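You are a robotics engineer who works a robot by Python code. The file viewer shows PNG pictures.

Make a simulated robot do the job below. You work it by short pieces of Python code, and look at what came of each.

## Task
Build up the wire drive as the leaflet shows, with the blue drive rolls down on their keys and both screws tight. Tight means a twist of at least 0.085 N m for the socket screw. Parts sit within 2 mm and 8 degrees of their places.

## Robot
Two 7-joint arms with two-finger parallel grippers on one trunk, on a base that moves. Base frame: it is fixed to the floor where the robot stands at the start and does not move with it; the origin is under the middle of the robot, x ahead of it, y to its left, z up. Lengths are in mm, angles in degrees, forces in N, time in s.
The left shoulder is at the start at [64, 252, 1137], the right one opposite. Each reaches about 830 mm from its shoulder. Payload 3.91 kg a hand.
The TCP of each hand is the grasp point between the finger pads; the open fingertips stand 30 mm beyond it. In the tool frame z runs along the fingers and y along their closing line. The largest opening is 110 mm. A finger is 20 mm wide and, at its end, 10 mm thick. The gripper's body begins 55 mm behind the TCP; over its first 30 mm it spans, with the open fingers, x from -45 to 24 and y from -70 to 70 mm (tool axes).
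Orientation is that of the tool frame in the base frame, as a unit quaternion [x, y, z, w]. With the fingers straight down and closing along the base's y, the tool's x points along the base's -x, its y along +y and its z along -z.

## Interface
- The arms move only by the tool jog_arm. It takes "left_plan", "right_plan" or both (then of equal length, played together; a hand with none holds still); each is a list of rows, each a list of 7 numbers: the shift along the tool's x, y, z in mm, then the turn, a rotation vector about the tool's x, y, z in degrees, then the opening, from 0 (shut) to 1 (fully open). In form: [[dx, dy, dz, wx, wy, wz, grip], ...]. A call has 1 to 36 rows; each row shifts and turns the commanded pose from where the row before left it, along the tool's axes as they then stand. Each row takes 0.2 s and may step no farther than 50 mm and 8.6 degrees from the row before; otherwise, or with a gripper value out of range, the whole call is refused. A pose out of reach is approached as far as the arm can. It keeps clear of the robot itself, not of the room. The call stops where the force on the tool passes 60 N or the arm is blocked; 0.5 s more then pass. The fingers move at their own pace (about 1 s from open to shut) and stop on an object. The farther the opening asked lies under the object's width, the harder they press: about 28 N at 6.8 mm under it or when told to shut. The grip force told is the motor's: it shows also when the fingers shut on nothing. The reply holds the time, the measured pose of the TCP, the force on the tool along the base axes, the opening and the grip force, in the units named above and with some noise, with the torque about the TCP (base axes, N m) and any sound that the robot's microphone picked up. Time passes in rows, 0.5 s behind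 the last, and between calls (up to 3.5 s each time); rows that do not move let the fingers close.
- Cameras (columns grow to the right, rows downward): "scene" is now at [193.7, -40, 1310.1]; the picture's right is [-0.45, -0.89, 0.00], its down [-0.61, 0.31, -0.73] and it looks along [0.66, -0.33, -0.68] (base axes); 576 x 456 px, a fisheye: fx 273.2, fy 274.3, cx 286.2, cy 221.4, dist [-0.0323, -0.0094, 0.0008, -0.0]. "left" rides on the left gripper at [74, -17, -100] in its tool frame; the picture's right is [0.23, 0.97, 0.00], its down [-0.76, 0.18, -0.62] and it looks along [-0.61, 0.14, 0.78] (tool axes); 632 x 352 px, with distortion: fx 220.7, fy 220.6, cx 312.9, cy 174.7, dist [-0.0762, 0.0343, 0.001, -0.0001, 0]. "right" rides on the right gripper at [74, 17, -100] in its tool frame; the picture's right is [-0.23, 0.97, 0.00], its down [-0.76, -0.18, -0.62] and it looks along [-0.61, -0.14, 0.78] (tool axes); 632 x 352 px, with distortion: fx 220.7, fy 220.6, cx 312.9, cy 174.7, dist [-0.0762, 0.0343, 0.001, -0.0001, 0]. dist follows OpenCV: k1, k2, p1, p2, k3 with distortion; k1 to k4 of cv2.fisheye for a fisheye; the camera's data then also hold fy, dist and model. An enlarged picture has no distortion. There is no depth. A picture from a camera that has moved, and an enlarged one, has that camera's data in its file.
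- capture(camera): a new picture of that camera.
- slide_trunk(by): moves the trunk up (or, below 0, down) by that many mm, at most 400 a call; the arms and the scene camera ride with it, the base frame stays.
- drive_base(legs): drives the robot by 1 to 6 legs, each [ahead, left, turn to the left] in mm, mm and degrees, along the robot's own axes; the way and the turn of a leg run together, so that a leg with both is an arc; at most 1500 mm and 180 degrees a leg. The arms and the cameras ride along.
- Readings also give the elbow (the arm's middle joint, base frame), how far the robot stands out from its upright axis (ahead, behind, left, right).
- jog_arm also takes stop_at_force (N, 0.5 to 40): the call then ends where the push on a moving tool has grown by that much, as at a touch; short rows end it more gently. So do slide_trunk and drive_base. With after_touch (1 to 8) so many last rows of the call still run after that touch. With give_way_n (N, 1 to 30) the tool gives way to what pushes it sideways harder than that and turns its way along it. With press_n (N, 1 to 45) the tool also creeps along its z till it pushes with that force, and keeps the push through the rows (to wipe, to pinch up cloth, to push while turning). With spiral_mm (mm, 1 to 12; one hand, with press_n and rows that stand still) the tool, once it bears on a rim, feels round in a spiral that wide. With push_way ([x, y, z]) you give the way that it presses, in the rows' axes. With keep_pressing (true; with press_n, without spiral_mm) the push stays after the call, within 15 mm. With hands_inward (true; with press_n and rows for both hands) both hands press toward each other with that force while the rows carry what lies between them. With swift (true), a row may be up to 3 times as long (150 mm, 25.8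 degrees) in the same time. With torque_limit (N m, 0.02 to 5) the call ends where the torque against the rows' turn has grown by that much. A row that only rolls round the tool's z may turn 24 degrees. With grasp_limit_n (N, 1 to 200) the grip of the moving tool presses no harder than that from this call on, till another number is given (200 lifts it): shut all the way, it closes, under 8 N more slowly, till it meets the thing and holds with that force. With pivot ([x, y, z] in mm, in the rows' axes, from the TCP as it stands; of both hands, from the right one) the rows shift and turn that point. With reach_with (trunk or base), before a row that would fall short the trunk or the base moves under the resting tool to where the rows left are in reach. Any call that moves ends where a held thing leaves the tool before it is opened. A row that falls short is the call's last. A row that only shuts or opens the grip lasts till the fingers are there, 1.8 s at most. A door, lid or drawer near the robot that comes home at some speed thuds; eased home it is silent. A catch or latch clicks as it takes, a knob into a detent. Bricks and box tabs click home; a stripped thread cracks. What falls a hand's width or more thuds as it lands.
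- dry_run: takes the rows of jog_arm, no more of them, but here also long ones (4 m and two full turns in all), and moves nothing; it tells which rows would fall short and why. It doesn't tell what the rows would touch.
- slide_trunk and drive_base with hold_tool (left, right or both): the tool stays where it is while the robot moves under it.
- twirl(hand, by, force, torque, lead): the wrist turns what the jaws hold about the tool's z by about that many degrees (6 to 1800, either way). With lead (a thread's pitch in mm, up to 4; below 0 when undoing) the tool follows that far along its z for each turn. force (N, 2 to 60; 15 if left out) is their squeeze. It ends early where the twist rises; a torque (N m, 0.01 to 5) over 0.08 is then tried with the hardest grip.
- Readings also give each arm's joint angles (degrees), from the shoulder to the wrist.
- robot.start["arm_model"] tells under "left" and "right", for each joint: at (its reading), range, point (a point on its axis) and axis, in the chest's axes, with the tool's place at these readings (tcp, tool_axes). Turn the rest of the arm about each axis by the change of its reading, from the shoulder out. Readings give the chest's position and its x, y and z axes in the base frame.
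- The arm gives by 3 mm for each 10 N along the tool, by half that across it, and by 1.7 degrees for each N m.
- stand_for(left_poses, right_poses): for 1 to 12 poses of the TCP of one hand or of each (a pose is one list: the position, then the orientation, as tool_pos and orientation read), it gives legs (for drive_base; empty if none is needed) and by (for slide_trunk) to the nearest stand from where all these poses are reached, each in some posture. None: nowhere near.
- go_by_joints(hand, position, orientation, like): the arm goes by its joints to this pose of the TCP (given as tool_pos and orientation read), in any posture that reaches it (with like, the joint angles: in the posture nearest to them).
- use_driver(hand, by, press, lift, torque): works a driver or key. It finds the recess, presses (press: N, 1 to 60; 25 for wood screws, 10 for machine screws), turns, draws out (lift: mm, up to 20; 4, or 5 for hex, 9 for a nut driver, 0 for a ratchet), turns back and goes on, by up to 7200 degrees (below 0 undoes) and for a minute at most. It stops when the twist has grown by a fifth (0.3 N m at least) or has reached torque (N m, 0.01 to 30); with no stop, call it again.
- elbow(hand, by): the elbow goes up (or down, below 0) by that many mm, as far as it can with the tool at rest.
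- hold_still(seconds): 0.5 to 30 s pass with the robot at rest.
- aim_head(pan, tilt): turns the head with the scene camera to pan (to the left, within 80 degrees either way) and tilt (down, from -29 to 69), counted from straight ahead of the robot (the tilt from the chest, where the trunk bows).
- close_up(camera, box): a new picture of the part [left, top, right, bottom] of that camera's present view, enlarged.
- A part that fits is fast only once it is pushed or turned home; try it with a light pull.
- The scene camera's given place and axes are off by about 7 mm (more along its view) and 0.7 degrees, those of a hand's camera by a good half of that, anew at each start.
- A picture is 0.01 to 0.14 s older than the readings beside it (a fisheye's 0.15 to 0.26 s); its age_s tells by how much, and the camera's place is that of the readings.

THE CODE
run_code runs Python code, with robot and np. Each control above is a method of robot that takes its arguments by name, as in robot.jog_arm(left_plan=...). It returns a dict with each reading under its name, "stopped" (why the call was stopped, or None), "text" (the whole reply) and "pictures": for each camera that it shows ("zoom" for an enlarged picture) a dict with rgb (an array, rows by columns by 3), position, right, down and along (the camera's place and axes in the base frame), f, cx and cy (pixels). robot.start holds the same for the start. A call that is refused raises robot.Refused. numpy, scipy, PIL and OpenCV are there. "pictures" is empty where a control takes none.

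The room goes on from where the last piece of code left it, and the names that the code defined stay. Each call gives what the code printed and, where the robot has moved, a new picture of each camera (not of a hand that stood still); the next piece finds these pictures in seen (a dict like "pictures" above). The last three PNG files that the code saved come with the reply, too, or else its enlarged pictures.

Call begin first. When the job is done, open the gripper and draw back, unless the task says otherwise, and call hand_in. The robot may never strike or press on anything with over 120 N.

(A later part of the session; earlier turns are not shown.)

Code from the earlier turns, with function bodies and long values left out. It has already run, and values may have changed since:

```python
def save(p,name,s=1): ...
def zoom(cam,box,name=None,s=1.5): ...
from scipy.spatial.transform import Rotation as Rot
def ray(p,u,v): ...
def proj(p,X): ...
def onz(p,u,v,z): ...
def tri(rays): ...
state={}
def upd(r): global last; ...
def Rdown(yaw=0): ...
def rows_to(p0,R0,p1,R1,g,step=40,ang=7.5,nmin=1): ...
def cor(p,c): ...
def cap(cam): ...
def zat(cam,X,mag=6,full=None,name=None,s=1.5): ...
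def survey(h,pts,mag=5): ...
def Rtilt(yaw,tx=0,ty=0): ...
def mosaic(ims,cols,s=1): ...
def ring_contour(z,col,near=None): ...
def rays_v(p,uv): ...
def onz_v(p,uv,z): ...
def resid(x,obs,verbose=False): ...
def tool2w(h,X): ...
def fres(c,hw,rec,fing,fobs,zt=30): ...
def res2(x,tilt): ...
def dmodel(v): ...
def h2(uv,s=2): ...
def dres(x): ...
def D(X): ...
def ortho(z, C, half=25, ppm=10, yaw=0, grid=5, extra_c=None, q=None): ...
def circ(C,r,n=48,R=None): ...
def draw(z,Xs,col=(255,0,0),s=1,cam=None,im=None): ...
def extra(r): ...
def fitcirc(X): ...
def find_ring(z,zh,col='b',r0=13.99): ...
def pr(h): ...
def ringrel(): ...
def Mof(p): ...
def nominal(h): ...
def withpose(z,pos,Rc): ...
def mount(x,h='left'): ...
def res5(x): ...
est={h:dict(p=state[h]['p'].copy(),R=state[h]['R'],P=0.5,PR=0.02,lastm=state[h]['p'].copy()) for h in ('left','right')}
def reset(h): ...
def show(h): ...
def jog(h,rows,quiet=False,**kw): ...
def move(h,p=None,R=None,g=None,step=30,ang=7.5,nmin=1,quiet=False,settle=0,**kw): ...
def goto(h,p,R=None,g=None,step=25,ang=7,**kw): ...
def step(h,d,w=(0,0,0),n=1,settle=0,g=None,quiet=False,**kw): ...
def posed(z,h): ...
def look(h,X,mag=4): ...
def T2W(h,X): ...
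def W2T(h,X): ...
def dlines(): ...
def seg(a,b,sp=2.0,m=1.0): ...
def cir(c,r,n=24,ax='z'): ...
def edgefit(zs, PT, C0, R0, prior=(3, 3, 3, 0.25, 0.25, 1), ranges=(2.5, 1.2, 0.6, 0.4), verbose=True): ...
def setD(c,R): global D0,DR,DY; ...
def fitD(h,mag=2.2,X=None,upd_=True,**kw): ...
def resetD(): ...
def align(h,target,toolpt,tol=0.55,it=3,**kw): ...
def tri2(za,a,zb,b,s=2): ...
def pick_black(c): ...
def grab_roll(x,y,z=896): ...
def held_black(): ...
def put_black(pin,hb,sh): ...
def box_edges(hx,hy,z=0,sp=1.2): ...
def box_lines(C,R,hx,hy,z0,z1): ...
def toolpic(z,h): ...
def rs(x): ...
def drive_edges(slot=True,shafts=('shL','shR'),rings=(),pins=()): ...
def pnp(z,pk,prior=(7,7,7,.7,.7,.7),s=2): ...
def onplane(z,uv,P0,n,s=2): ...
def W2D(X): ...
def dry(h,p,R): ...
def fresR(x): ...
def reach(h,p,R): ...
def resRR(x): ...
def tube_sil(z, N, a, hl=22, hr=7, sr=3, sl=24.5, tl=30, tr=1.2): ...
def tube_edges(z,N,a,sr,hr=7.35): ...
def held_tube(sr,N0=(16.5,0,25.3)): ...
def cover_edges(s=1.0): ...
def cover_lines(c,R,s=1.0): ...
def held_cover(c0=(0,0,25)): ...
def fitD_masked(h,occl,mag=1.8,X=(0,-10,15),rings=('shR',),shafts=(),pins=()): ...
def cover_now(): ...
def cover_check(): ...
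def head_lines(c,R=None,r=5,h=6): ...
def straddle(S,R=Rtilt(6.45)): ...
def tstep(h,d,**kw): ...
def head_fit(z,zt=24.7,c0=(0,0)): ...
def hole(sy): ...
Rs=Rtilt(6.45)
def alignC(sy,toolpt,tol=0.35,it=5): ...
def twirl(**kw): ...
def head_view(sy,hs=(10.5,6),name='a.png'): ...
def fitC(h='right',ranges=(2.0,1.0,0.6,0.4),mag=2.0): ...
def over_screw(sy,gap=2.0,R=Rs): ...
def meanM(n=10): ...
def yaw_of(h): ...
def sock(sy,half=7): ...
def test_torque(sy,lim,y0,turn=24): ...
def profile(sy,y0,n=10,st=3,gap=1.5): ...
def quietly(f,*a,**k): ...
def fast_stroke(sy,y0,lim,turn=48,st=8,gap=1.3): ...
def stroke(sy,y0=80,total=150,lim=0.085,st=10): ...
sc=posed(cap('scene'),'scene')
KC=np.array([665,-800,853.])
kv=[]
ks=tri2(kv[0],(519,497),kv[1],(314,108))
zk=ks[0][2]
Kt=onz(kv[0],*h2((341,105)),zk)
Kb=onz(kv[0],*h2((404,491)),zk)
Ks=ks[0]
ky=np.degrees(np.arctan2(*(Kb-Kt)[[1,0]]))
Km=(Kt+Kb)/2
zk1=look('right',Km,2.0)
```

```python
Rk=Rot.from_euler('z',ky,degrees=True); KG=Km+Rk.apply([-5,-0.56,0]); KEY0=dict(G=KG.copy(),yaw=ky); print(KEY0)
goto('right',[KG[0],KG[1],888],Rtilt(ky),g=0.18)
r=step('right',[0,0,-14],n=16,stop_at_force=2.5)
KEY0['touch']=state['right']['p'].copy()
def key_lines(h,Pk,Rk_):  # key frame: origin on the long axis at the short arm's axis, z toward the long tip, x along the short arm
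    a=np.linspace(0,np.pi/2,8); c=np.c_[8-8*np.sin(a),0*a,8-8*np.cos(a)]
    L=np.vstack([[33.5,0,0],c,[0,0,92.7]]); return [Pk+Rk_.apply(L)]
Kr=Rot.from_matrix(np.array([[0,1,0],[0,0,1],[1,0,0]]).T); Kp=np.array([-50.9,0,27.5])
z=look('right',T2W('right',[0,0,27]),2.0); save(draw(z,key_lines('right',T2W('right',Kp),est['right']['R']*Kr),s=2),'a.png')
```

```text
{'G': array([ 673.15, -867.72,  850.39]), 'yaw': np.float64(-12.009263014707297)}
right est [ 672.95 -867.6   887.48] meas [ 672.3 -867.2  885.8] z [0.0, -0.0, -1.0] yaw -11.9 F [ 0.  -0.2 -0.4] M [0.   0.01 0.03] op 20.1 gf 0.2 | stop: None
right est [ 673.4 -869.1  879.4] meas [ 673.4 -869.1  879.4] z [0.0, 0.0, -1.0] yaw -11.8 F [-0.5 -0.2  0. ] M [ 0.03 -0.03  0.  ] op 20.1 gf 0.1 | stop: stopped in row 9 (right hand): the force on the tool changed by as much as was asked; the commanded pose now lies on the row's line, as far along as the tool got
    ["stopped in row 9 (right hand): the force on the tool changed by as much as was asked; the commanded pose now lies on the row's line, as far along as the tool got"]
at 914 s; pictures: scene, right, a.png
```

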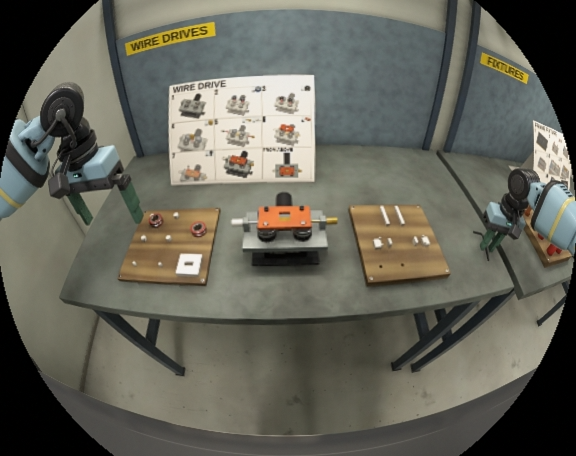

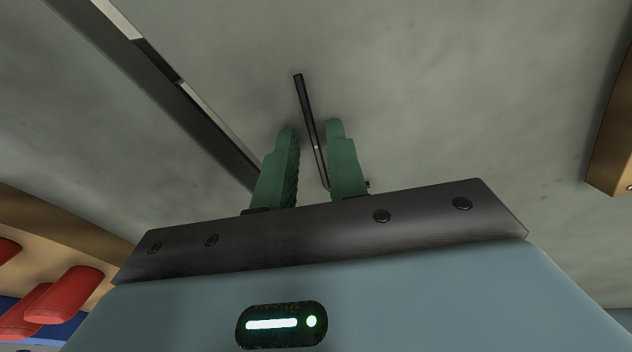

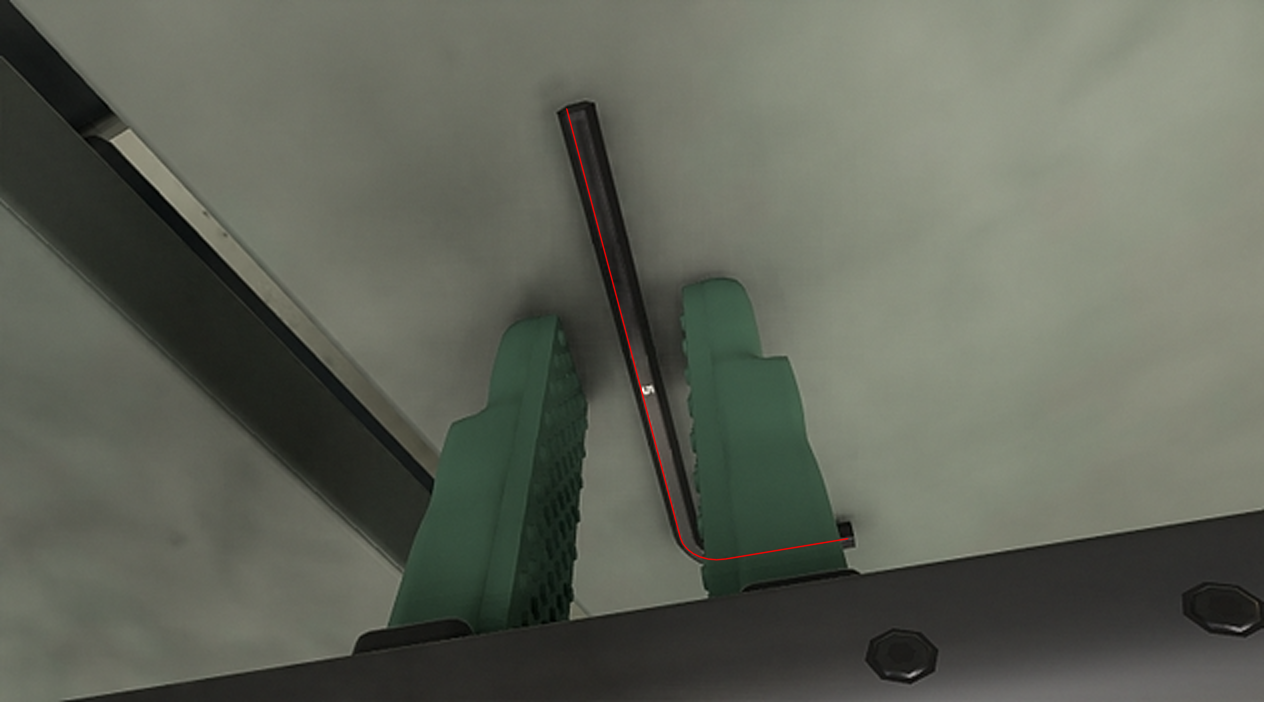

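```python
show('right'); show('left')
print(KEY0)
```

```text
right est [ 673.4 -869.1  879.4] meas [ 673.4 -869.1  879.4] z [0.0, 0.0, -1.0] yaw -11.8 F [-0.5 -0.2  0. ] M [ 0.03 -0.03  0.  ] op 20.1 gf 0.1 | stop: stopped in row 9 (right hand): the force on the tool changed by as much as was asked; the commanded pose now lies on the row's line, as far along as the tool got
left est [ 532.8  -49.7 1059.3] meas [ 533.6  -49.5 1060.5] z [0.002, -0.002, -1.0] yaw 6.5 F [ 0.5 -0.3 -0.8] M [ 0.01  0.01 -0.03] op 109.5 gf 0.0 | stop: stopped in row 9 (right hand): the force on the tool changed by as much as was asked; the commanded pose now lies on the row's line, as far along as the tool got
{'G': array([ 673.15, -867.72,  850.39]), 'yaw': np.float64(-12.009263014707297), 'touch': array([ 673.4, -869.1,  879.4])}
at 914 s; pictures: none, as the robot has not moved
```

```python
print(Kp,Kr.as_matrix().round(3))
z=look('right',T2W('right',[-5,0,28]),2.2)
Pk=T2W('right',Kp); Rk=est['right']['R']*Kr
save(draw(z,key_lines('right',Pk,Rk),s=2),'a.png')
save(cap('scene'),'b.png',1.5)
```

```text
[-50.9   0.   27.5] [[0. 0. 1.]
 [1. 0. 0.]
 [0. 1. 0.]]
at 914 s; pictures: a.png, b.png
```

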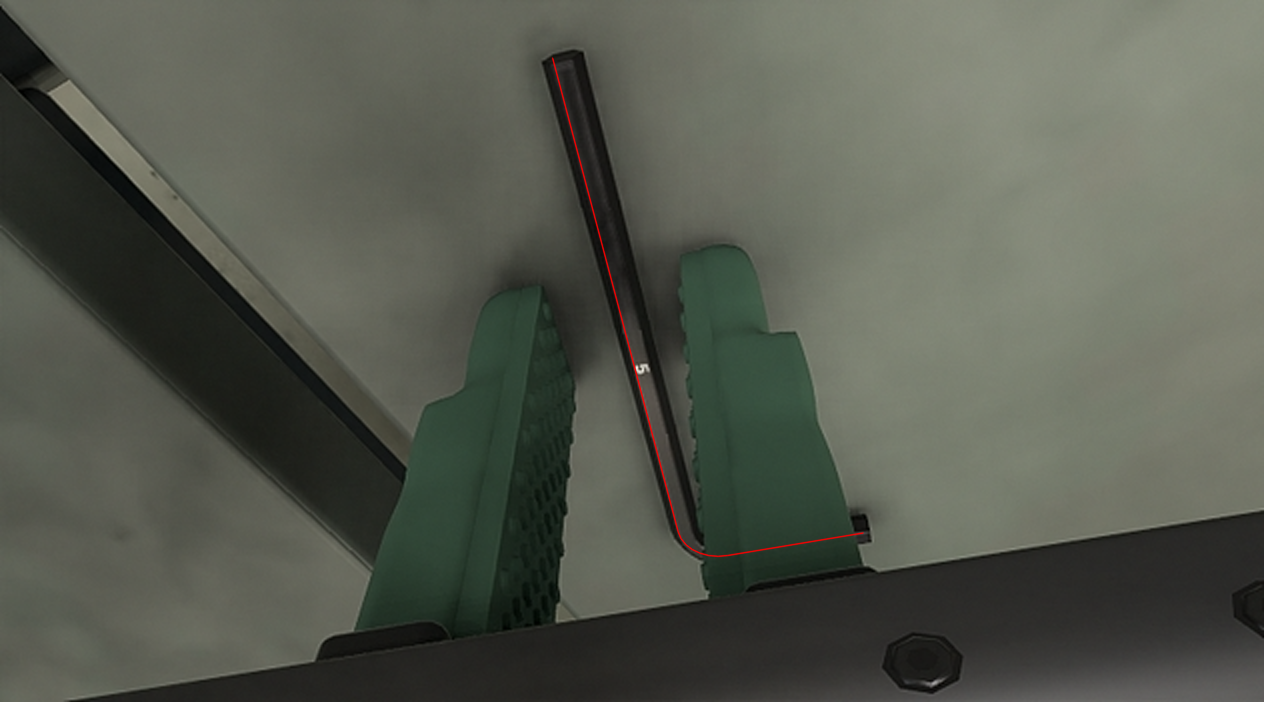

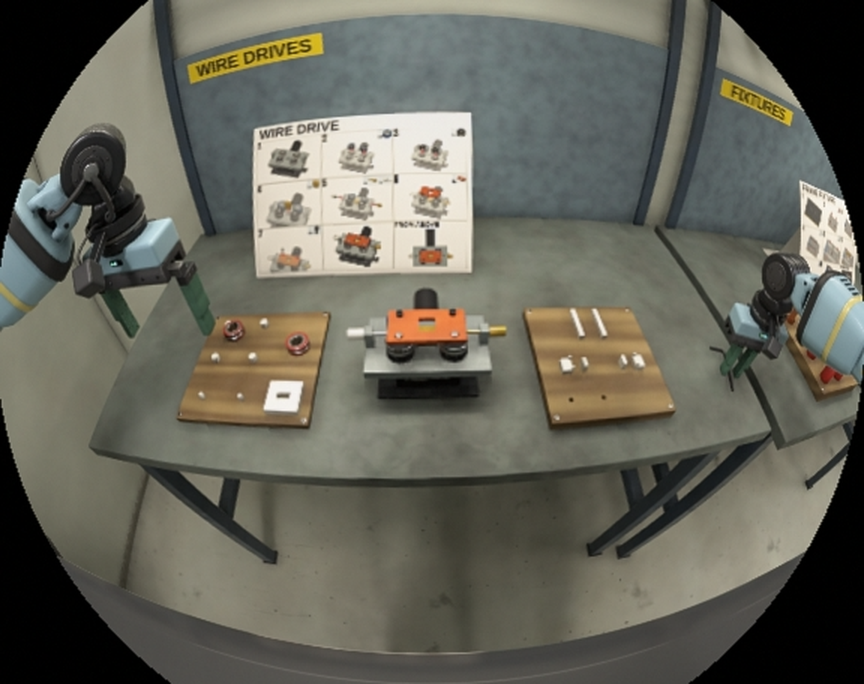

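```python
r=tstep('right',[0,1.0,-0.3],settle=1)
r=jog('right',[[0,0,0,0,0,0,0.0]]+[[0,0,0,0,0,0,0.0]]*2)
z=look('right',T2W('right',[-5,0,28]),2.2)
Pk=T2W('right',Kp); Rk=est['right']['R']*Kr
save(draw(z,key_lines('right',Pk,Rk),s=2),'a.png')
```

```text
right est [ 673.8  -867.3   880.76] meas [ 674.  -866.5  881.8] z [0.0, 0.0, -1.0] yaw -11.8 F [-0.1  0.6  0.5] M [0.   0.01 0.  ] op 20.1 gf 0.0 | stop: None
right est [ 673.8  -867.3   880.76] meas [ 674.  -866.7  881.9] z [0.0, 0.0, -1.0] yaw -11.8 F [0.04 0.06 0.15] M [ 0.   -0.01 -0.03] op 4.6 gf 27.9 | stop: None
at 916 s; pictures: scene, right, a.png
```

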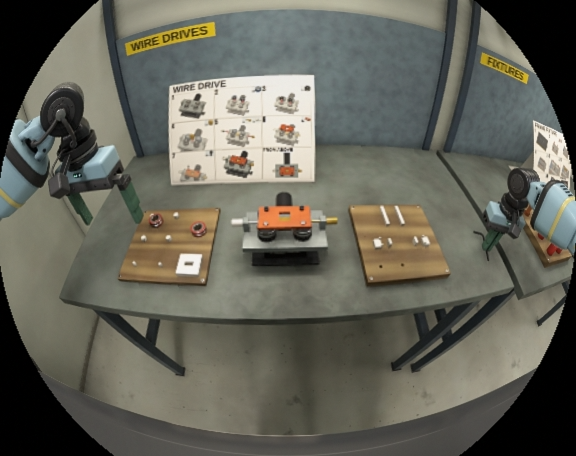

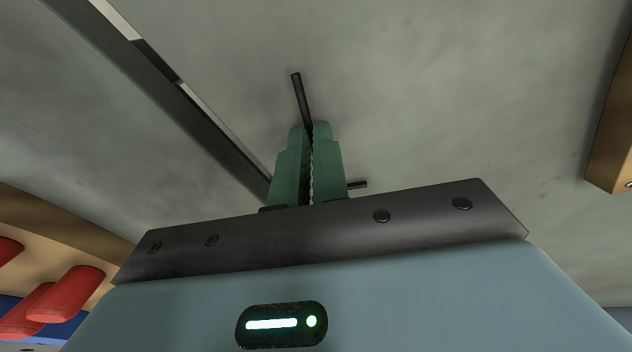

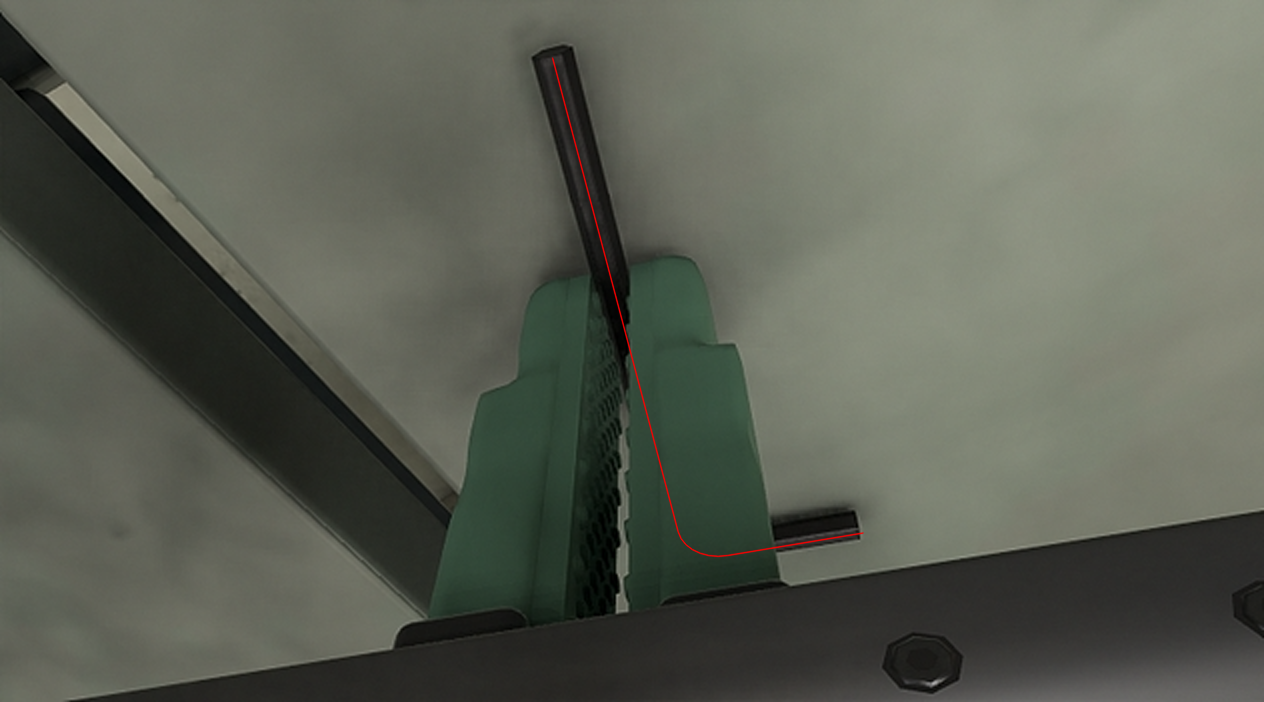

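```python
r=jog('right',[[0,0,0,0,0,0,0.12]]*2)
for i in range(6):
    r=jog('right',[[0,0,0.6,0,0,0,0.12]]+[[0,0,0,0,0,0,0.12]]*3)
    if last['right_mean force'][2]>0.8: break
```

```text
right est [ 673.8  -867.3   880.76] meas [ 674.1 -866.6  881.9] z [0.0, 0.0, -1.0] yaw -11.8 F [-0.11 -0.08  0.13] M [-0.01 -0.02 -0.01] op 13.4 gf 0.1 | stop: None
right est [ 673.91 -867.06  879.93] meas [ 674.1 -866.6  879.5] z [0.0, 0.0, -1.0] yaw -12.1 F [ 0.15  0.25 -0.13] M [ 0.    0.01 -0.01] op 13.4 gf 0.0 | stop: None
right est [ 673.91 -867.06  879.33] meas [ 674.2 -866.6  879.4] z [0.0, 0.0, -1.0] yaw -12.1 F [-0.32 -0.72  2.19] M [ 0.01 -0.01  0.01] op 13.4 gf 0.0 | stop: None
at 919 s; pictures: scene, right
```

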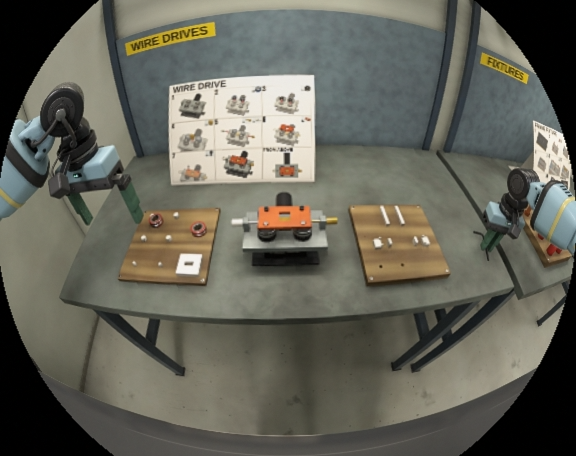

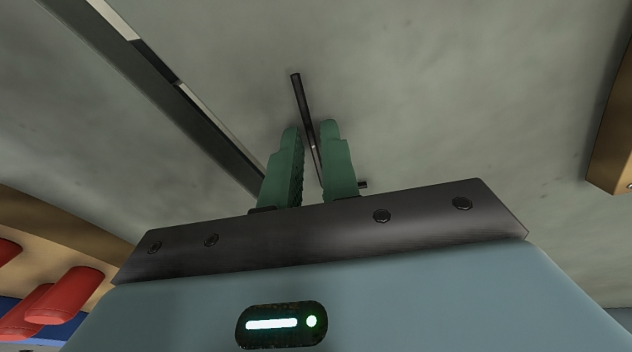

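```python
r=jog('right',[[0,0,0,0,0,0,0.0]]*3)
r=jog('right',[[0,0,-1,0,0,0,0.0]]*4+[[0,0,0,0,0,0,0.0]]*3)
z=look('right',T2W('right',[-5,0,28]),2.2)
Pk=T2W('right',Kp); Rk=est['right']['R']*Kr
save(draw(z,key_lines('right',Pk,Rk),s=2),'a.png')
```

```text
right est [ 673.4  -866.86  879.4 ] meas [ 672.  -866.3  879.6] z [0.001, -0.0, -1.0] yaw -12.2 F [ 0.54 -0.66  2.5 ] M [ 0.03 -0.01  0.04] op 4.7 gf 28.4 | stop: None
right est [ 673.42 -867.16  883.47] meas [ 673.5 -868.2  883.7] z [0.001, -0.0, -1.0] yaw -12.2 F [ 0.14 -0.29  0.  ] M [0.   0.04 0.  ] op 4.7 gf 27.9 | stop: None
at 921 s; pictures: scene, right, a.png
```

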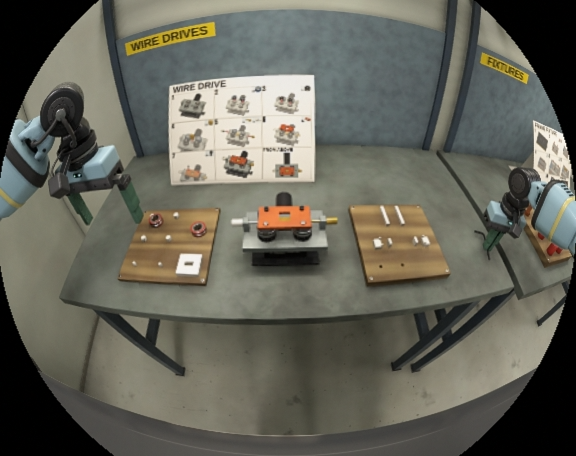

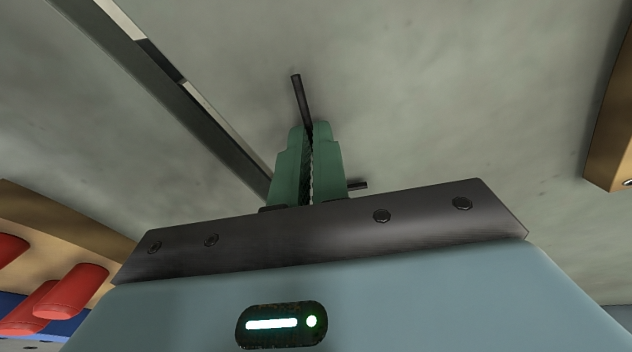

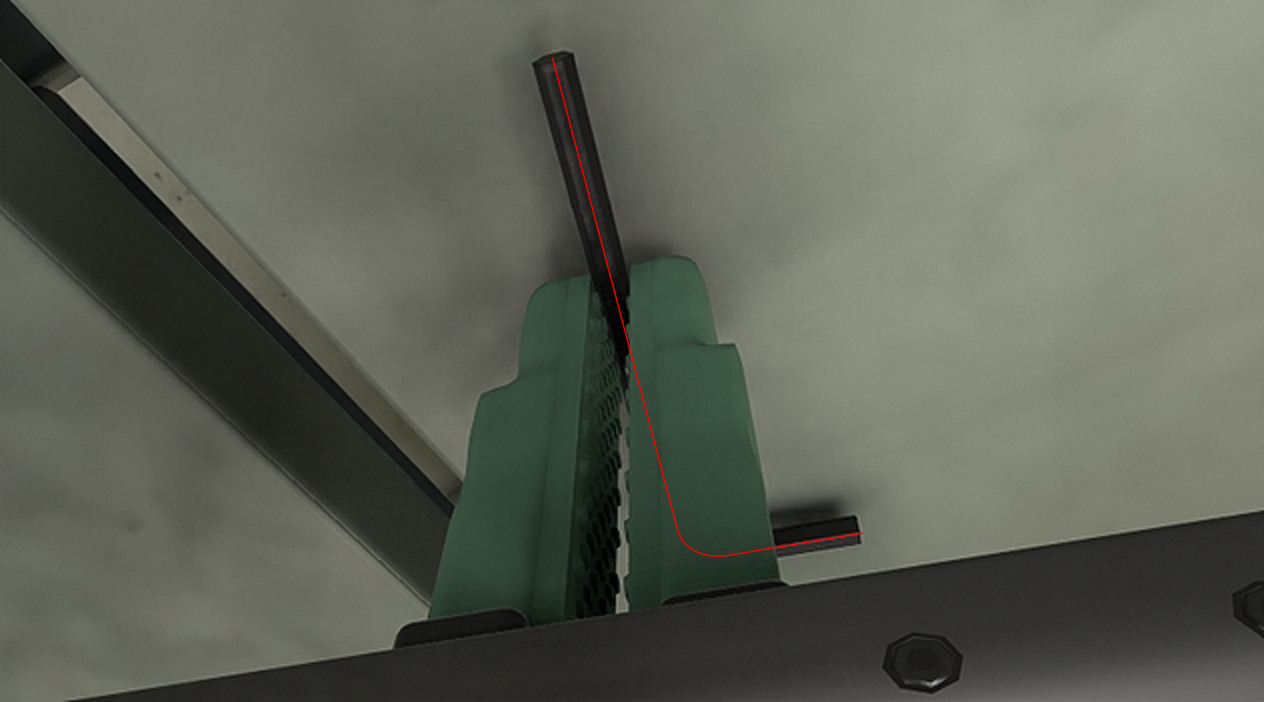

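```python
r=jog('right',[[0,0,-2.5,0,0,0,0.0]]*4+[[0,0,0,0,0,0,0.0]]*2)
r=upd(robot.hold_still(seconds=8))
z=look('right',T2W('right',[-5,0,28]),2.2)
Pk=T2W('right',Kp); Rk=est['right']['R']*Kr
save(draw(z,key_lines('right',Pk,Rk),s=2),'a.png')
print(state['right']['q'],state['right']['el'])
def Rax(x,z):
    x=np.array(x,float);z=np.array(z,float); z/=np.linalg.norm(z); x-=z*(x@z); x/=np.linalg.norm(x)
    return Rot.from_matrix(np.c_[x,np.cross(z,x),z])
for P,zd in [((560,-360,1050),(0,1,0)),((560,-450,1020),(0,1,0)),((580,-400,1040),(0.3,1,0)),((580,-400,1040),(0.6,1,0))]:
    print(P,zd,reach('right',np.array(P,float),Rax((0,0,-1),zd)))
```

```text
right est [ 673.43 -867.24  893.2 ] meas [ 673.5 -867.6  892.1] z [0.001, -0.0, -1.0] yaw -12.3 F [-0.18  0.32 -0.19] M [-0.01 -0.01  0.  ] op 4.7 gf 28.4 | stop: None
[110.1, 63.3, -91.6, 71.5, 89.7, -82.5, 25.9] [372.6, -905.9, 1123.3]
(560, -360, 1050) (0, 1, 0) True
(560, -450, 1020) (0, 1, 0) True
(580, -400, 1040) (0.3, 1, 0) True
(580, -400, 1040) (0.6, 1, 0) True
at 930 s; pictures: scene, right, a.png
```

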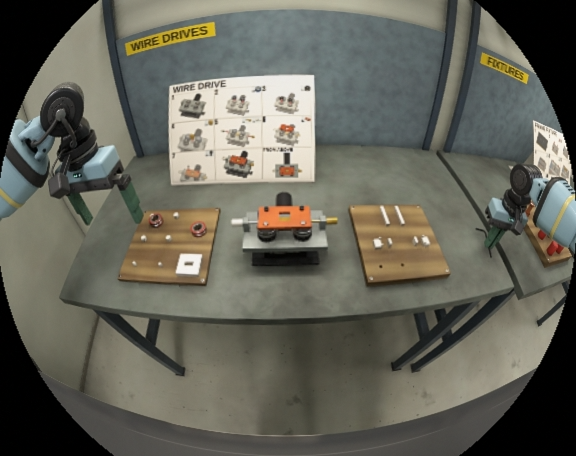

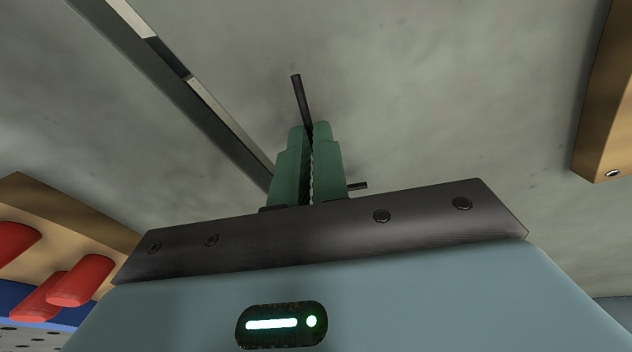

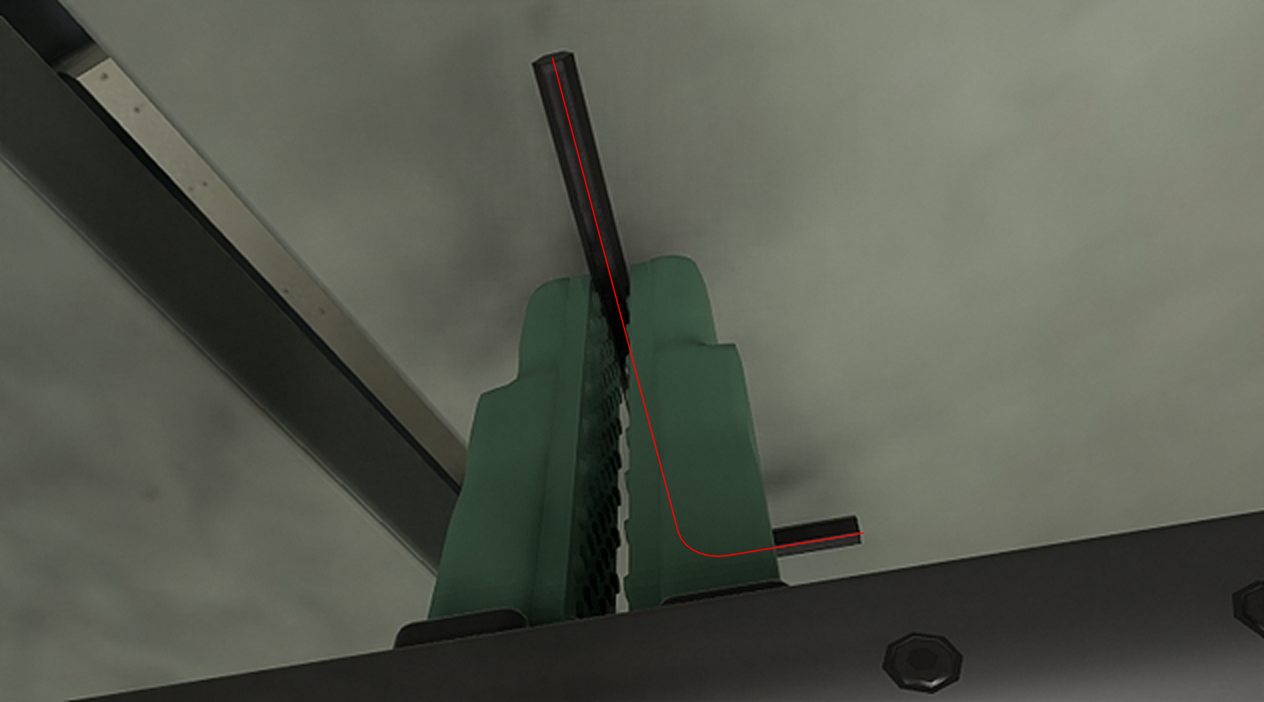

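```python
for P,yw in [((556,-332,1079),0),((556,-332,1120),0),((668,-301.5,1049),60),((676,-371,1049),60),((676,-371,1049),0),((676,-371,1049),100),((676,-371,1075),60)]:
    print(P,yw,reach('left',np.array(P,float),Rtilt(yw)))
sc=cap('scene'); sc=cor(sc,'scene')
for uv in [(180,316),(288,319),(400,312)]: print(onz(sc,*uv,849))
```

```text
(556, -332, 1079) 0 True
(556, -332, 1120) 0 True
(668, -301.5, 1049) 60 True
(676, -371, 1049) 60 True
(676, -371, 1049) 0 True
(676, -371, 1049) 100 True
(676, -371, 1075) 60 True
[ 463.17 -154.02  849.  ]
[ 485.66 -359.42  849.  ]
[ 505.41 -574.2   849.  ]
at 930 s; pictures: scene
```

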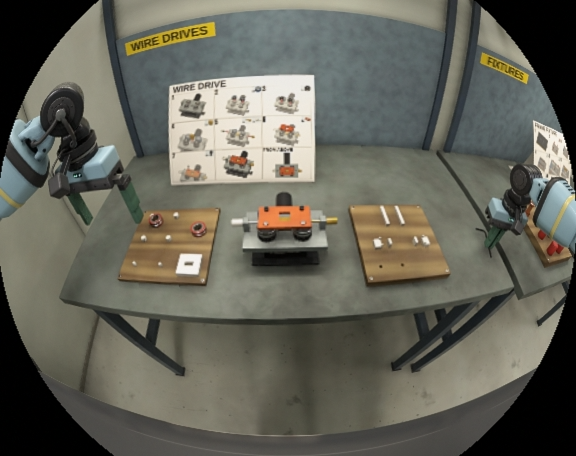

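```python
KEY0['grip_p']=np.array([673.6,-867.1,879.4]); KEY0['grip_R']=est['right']['R']
r=move('right',np.array([665,-850,1040.]),step=15)
r=move('right',np.array([590,-620,1050.]),step=20)
RH=Rax((0,0,-1),(0,1,0))
print(reach('right',np.array([560,-560,1050.]),RH))
z=look('right',T2W('right',[-5,0,28]),2.2)
save(draw(z,key_lines('right',T2W('right',Kp),est['right']['R']*Kr),s=2),'a.png')
print(state['right']['q'],state['right']['el'])
```

```text
right est [ 665.74 -849.37 1040.11] meas [ 666.4 -848.8 1040.2] z [0.002, -0.0, -1.0] yaw -12.4 F [ 0.  -0.1 -0.7] M [ 0.03  0.03 -0.01] op 4.7 gf 27.9 | stop: None
right est [ 588.73 -621.2  1050.37] meas [ 588.3 -621.6 1050.5] z [0.002, -0.0, -1.0] yaw -12.4 F [ 0.  -0.8 -0.3] M [ 0.   -0.01 -0.02] op 4.7 gf 28.2 | stop: None
True
[124.3, 52.7, -83.3, 106.7, 98.6, -101.2, 72.9] [418.1, -870.0, 1179.2]
at 936 s; pictures: scene, right, a.png
```

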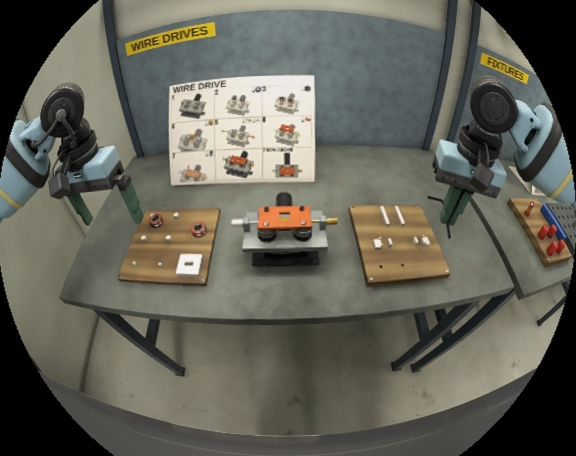

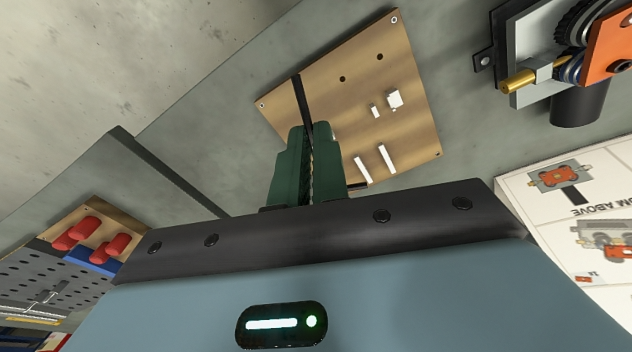

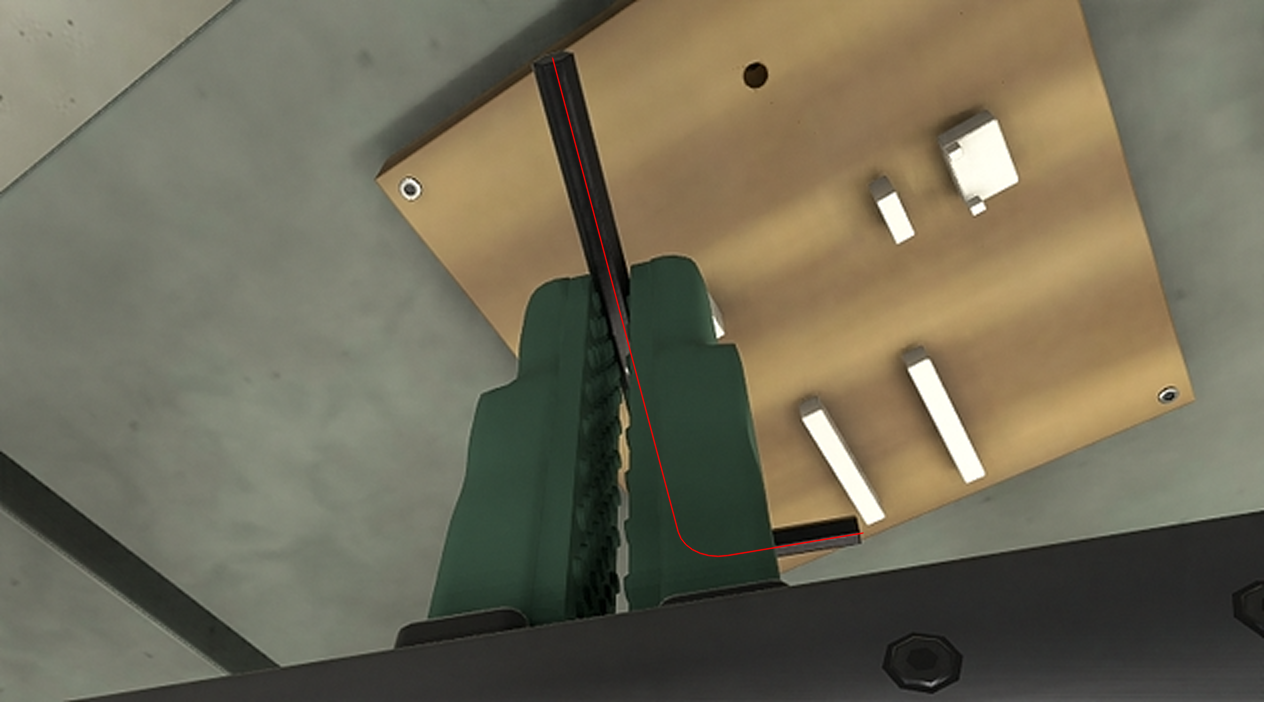

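```python
r=move('right',np.array([560,-560,1050.]),RH,step=10,ang=4,settle=1)
z=look('right',T2W('right',[-5,0,28]),2.2)
save(draw(z,key_lines('right',T2W('right',Kp),est['right']['R']*Kr),s=2),'a.png')
print(state['right']['q'],state['right']['el'], est['right']['R'].as_matrix().round(3))
print(reach('right',np.array([560,-360,1045.]),RH))
```

```text
right est [ 558.41 -559.41 1050.92] meas [ 558.1 -559.3 1051.1] z [0.003, 1.0, 0.009] yaw 89.8 F [-0.3  0.7  0.1] M [0.01 0.02 0.01] op 4.7 gf 27.9 | stop: None
[67.3, 67.6, -47.2, 110.8, 161.7, -48.4, -87.1] [309.3, -932.5, 1046.8] [[-0.   -1.    0.  ]
 [ 0.01  0.    1.  ]
 [-1.    0.    0.01]]
True
at 943 s; pictures: scene, right, a.png
```

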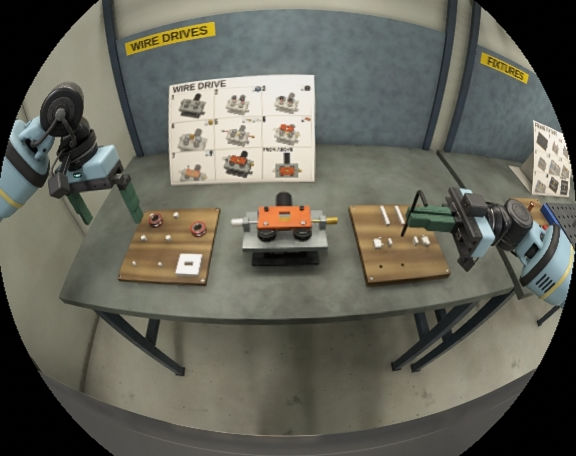

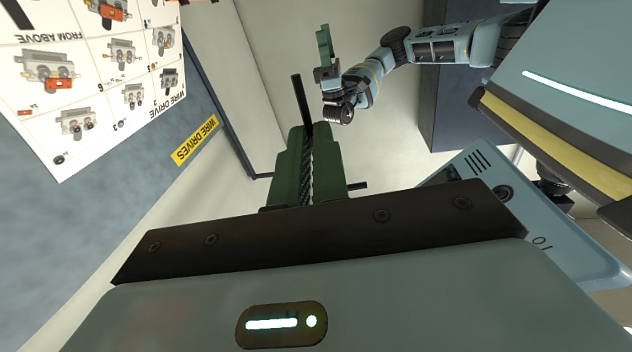

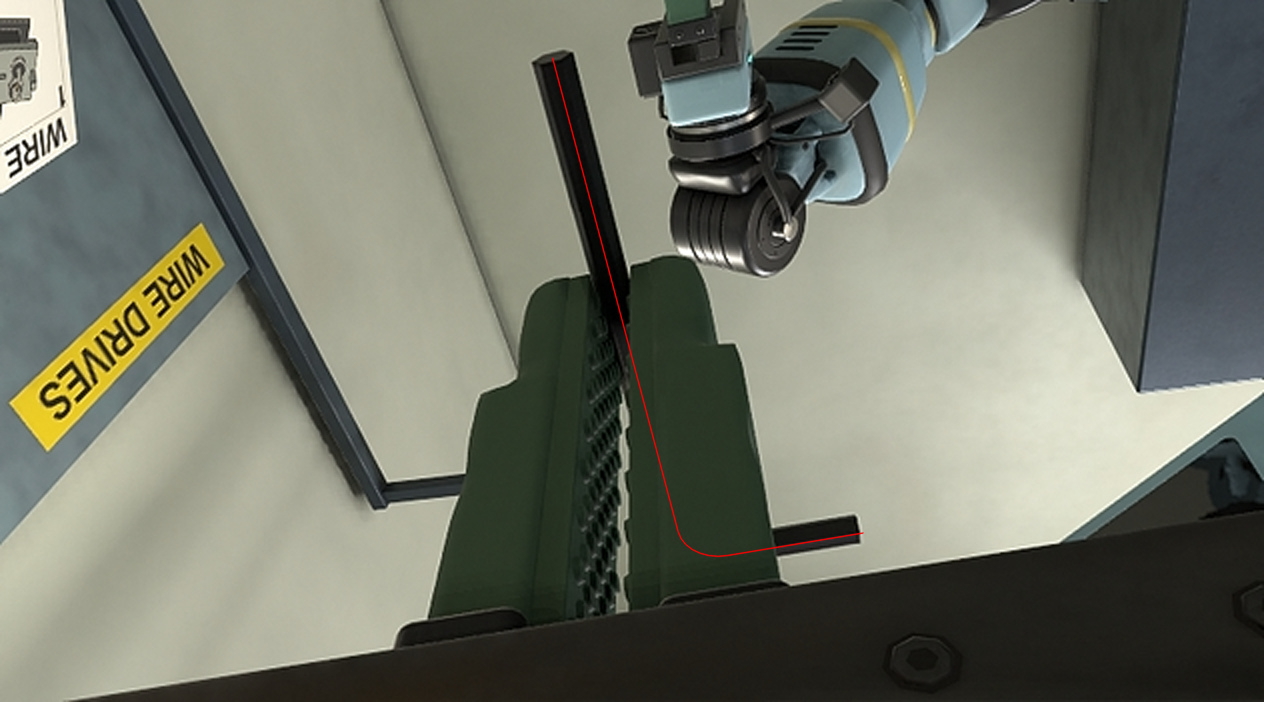

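```python
r=goto('right',np.array([560,-370,1045.]),RH,step=15)
print(state['right']['q'],state['right']['el'])
def keypose(h,Kp_,Kr_): return T2W(h,Kp_), est[h]['R']*Kr_
Pk,Rk=keypose('right',Kp,Kr); print(Pk,Rk.as_matrix().round(3))
LKp=np.array([-4,0,8.]); LKr=Rot.identity()
RL=Rk*LKr.inv(); PL=Pk-RL.apply(LKp); print(PL)
reset('left')
r=move('left',np.array([545,-150,PL[2]+70]),RL,g=0.3,step=25)
print(reach('left',PL+[0,0,70],RL))
r=goto('left',PL+[0,0,70],RL,step=20,stop_at_force=None) if False else goto('left',PL+[0,0,70],RL,step=20)
z=look('left',Pk+Rk.apply([5,0,25]),2.5)
save(draw(z,key_lines('left',*keypose('right',Kp,Kr)),s=2),'a.png')
print(state['left']['q'],state['left']['el'])
```

```text
right est [ 559.75 -369.79 1044.75] meas [ 559.4 -369.5 1044.4] z [-0.001, 1.0, 0.001] yaw 90.1 F [-0.3 -1.2 -0.7] M [-0.02 -0.02  0.  ] op 4.7 gf 28.0 | stop: None
[75.6, 39.9, -55.8, 111.2, 125.8, -29.8, -59.4] [401.6, -815.9, 979.4]
[ 559.63 -342.34 1095.67] [[-1. -0.  0.]
 [-0.  1.  0.]
 [-0.  0. -1.]]
[ 555.62 -342.35 1103.67]
left est [ 544.32 -151.09 1173.35] meas [ 544.  -151.6 1173.2] z [0.0, 0.003, -1.0] yaw 0.4 F [0.1 0.1 0.2] M [-0.02 -0.02  0.  ] op 32.4 gf 0.1 | stop: None
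True
left est [ 556.07 -342.87 1174.14] meas [ 556.7 -343.6 1174.8] z [0.002, 0.001, -1.0] yaw -0.1 F [-0.1 -0.4 -0.7] M [ 0.01  0.   -0.03] op 32.4 gf 0.1 | stop: None
[145.1, 11.3, -89.2, 80.4, -63.5, 100.6, -113.8] [413.8, -79.6, 1295.3]
at 951 s; pictures: scene, right, left, a.png
```

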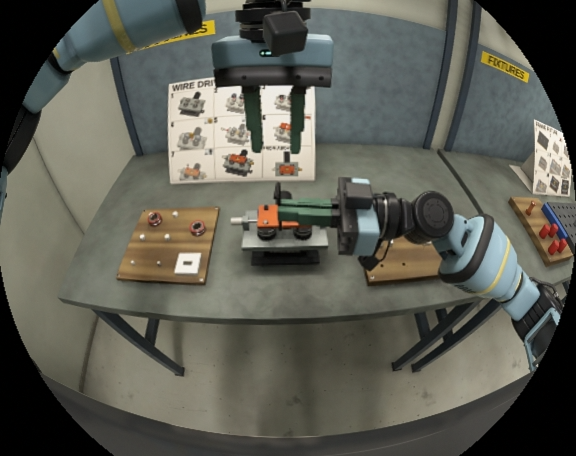

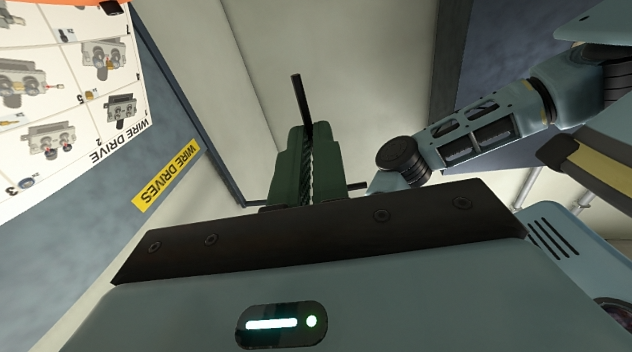

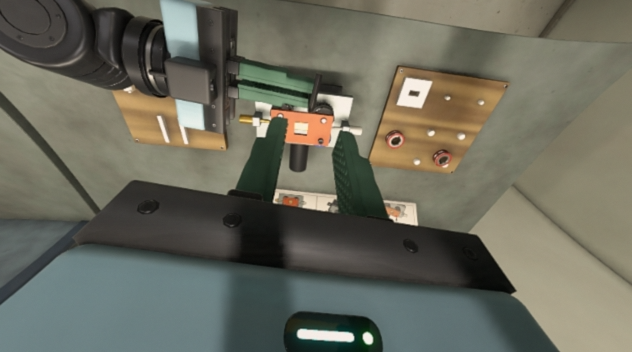

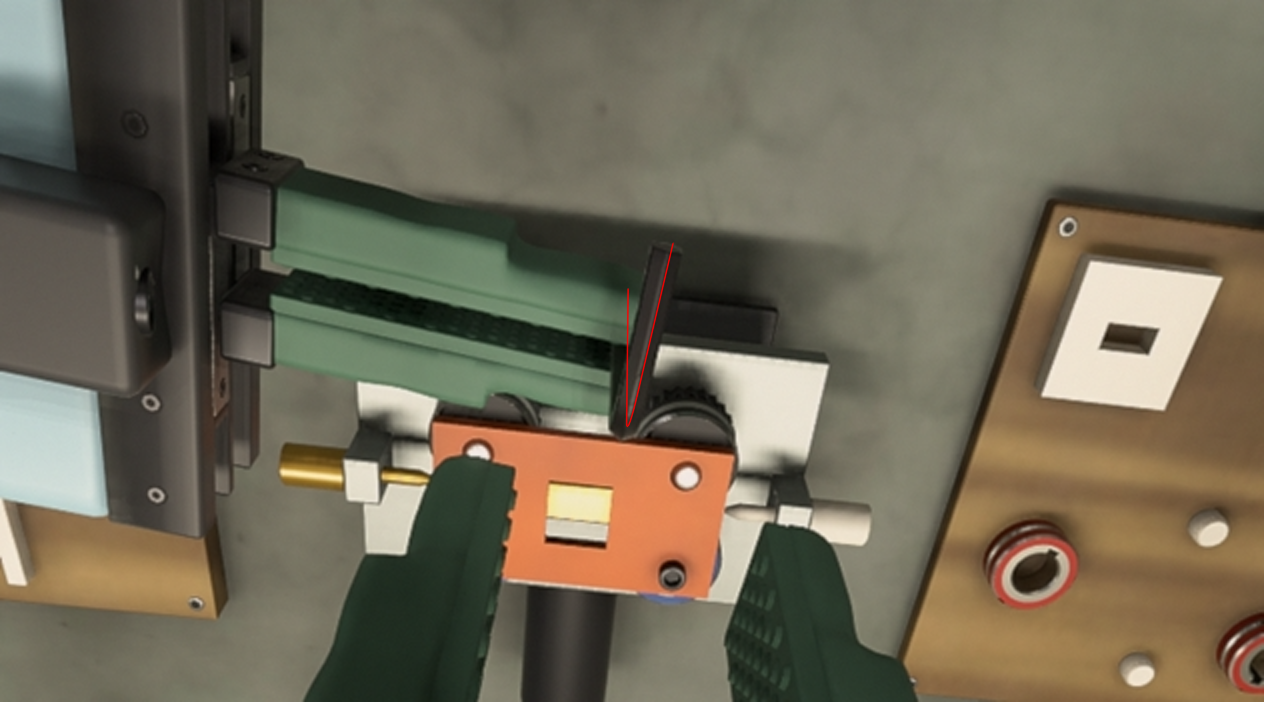

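```python
Pk,Rk=keypose('right',Kp,Kr); RL=Rk*LKr.inv(); PL=Pk-RL.apply(LKp)+[0,-0.4,0]
r=move('left',PL+[0,0,40],RL,step=15,quiet=True)
r=move('left',PL,RL,g=0.2,step=4,stop_at_force=4,settle=1)
z=look('left',Pk+Rk.apply([5,0,25]),2.0)
save(draw(z,key_lines('left',*keypose('right',Kp,Kr)),s=2),'a.png')
z2=look('scene',Pk,5); save(draw(z2,key_lines('left',*keypose('right',Kp,Kr)),s=1.5),'b.png')
print(W2T('left',Pk),state['left']['q'],state['left']['el'])
```

```text
left est [ 555.64 -342.99 1103.76] meas [ 555.7 -343.6 1104. ] z [0.003, -0.001, -1.0] yaw -0.0 F [0.2 0.5 0.8] M [ 0.01  0.   -0.04] op 21.5 gf 0.0 | stop: None
[-3.97  0.66  8.1 ] [140.0, 13.6, -92.8, 88.6, -67.6, 92.9, -110.4] [423.7, -65.3, 1265.9]
at 954 s; pictures: scene, left, a.png, b.png
```

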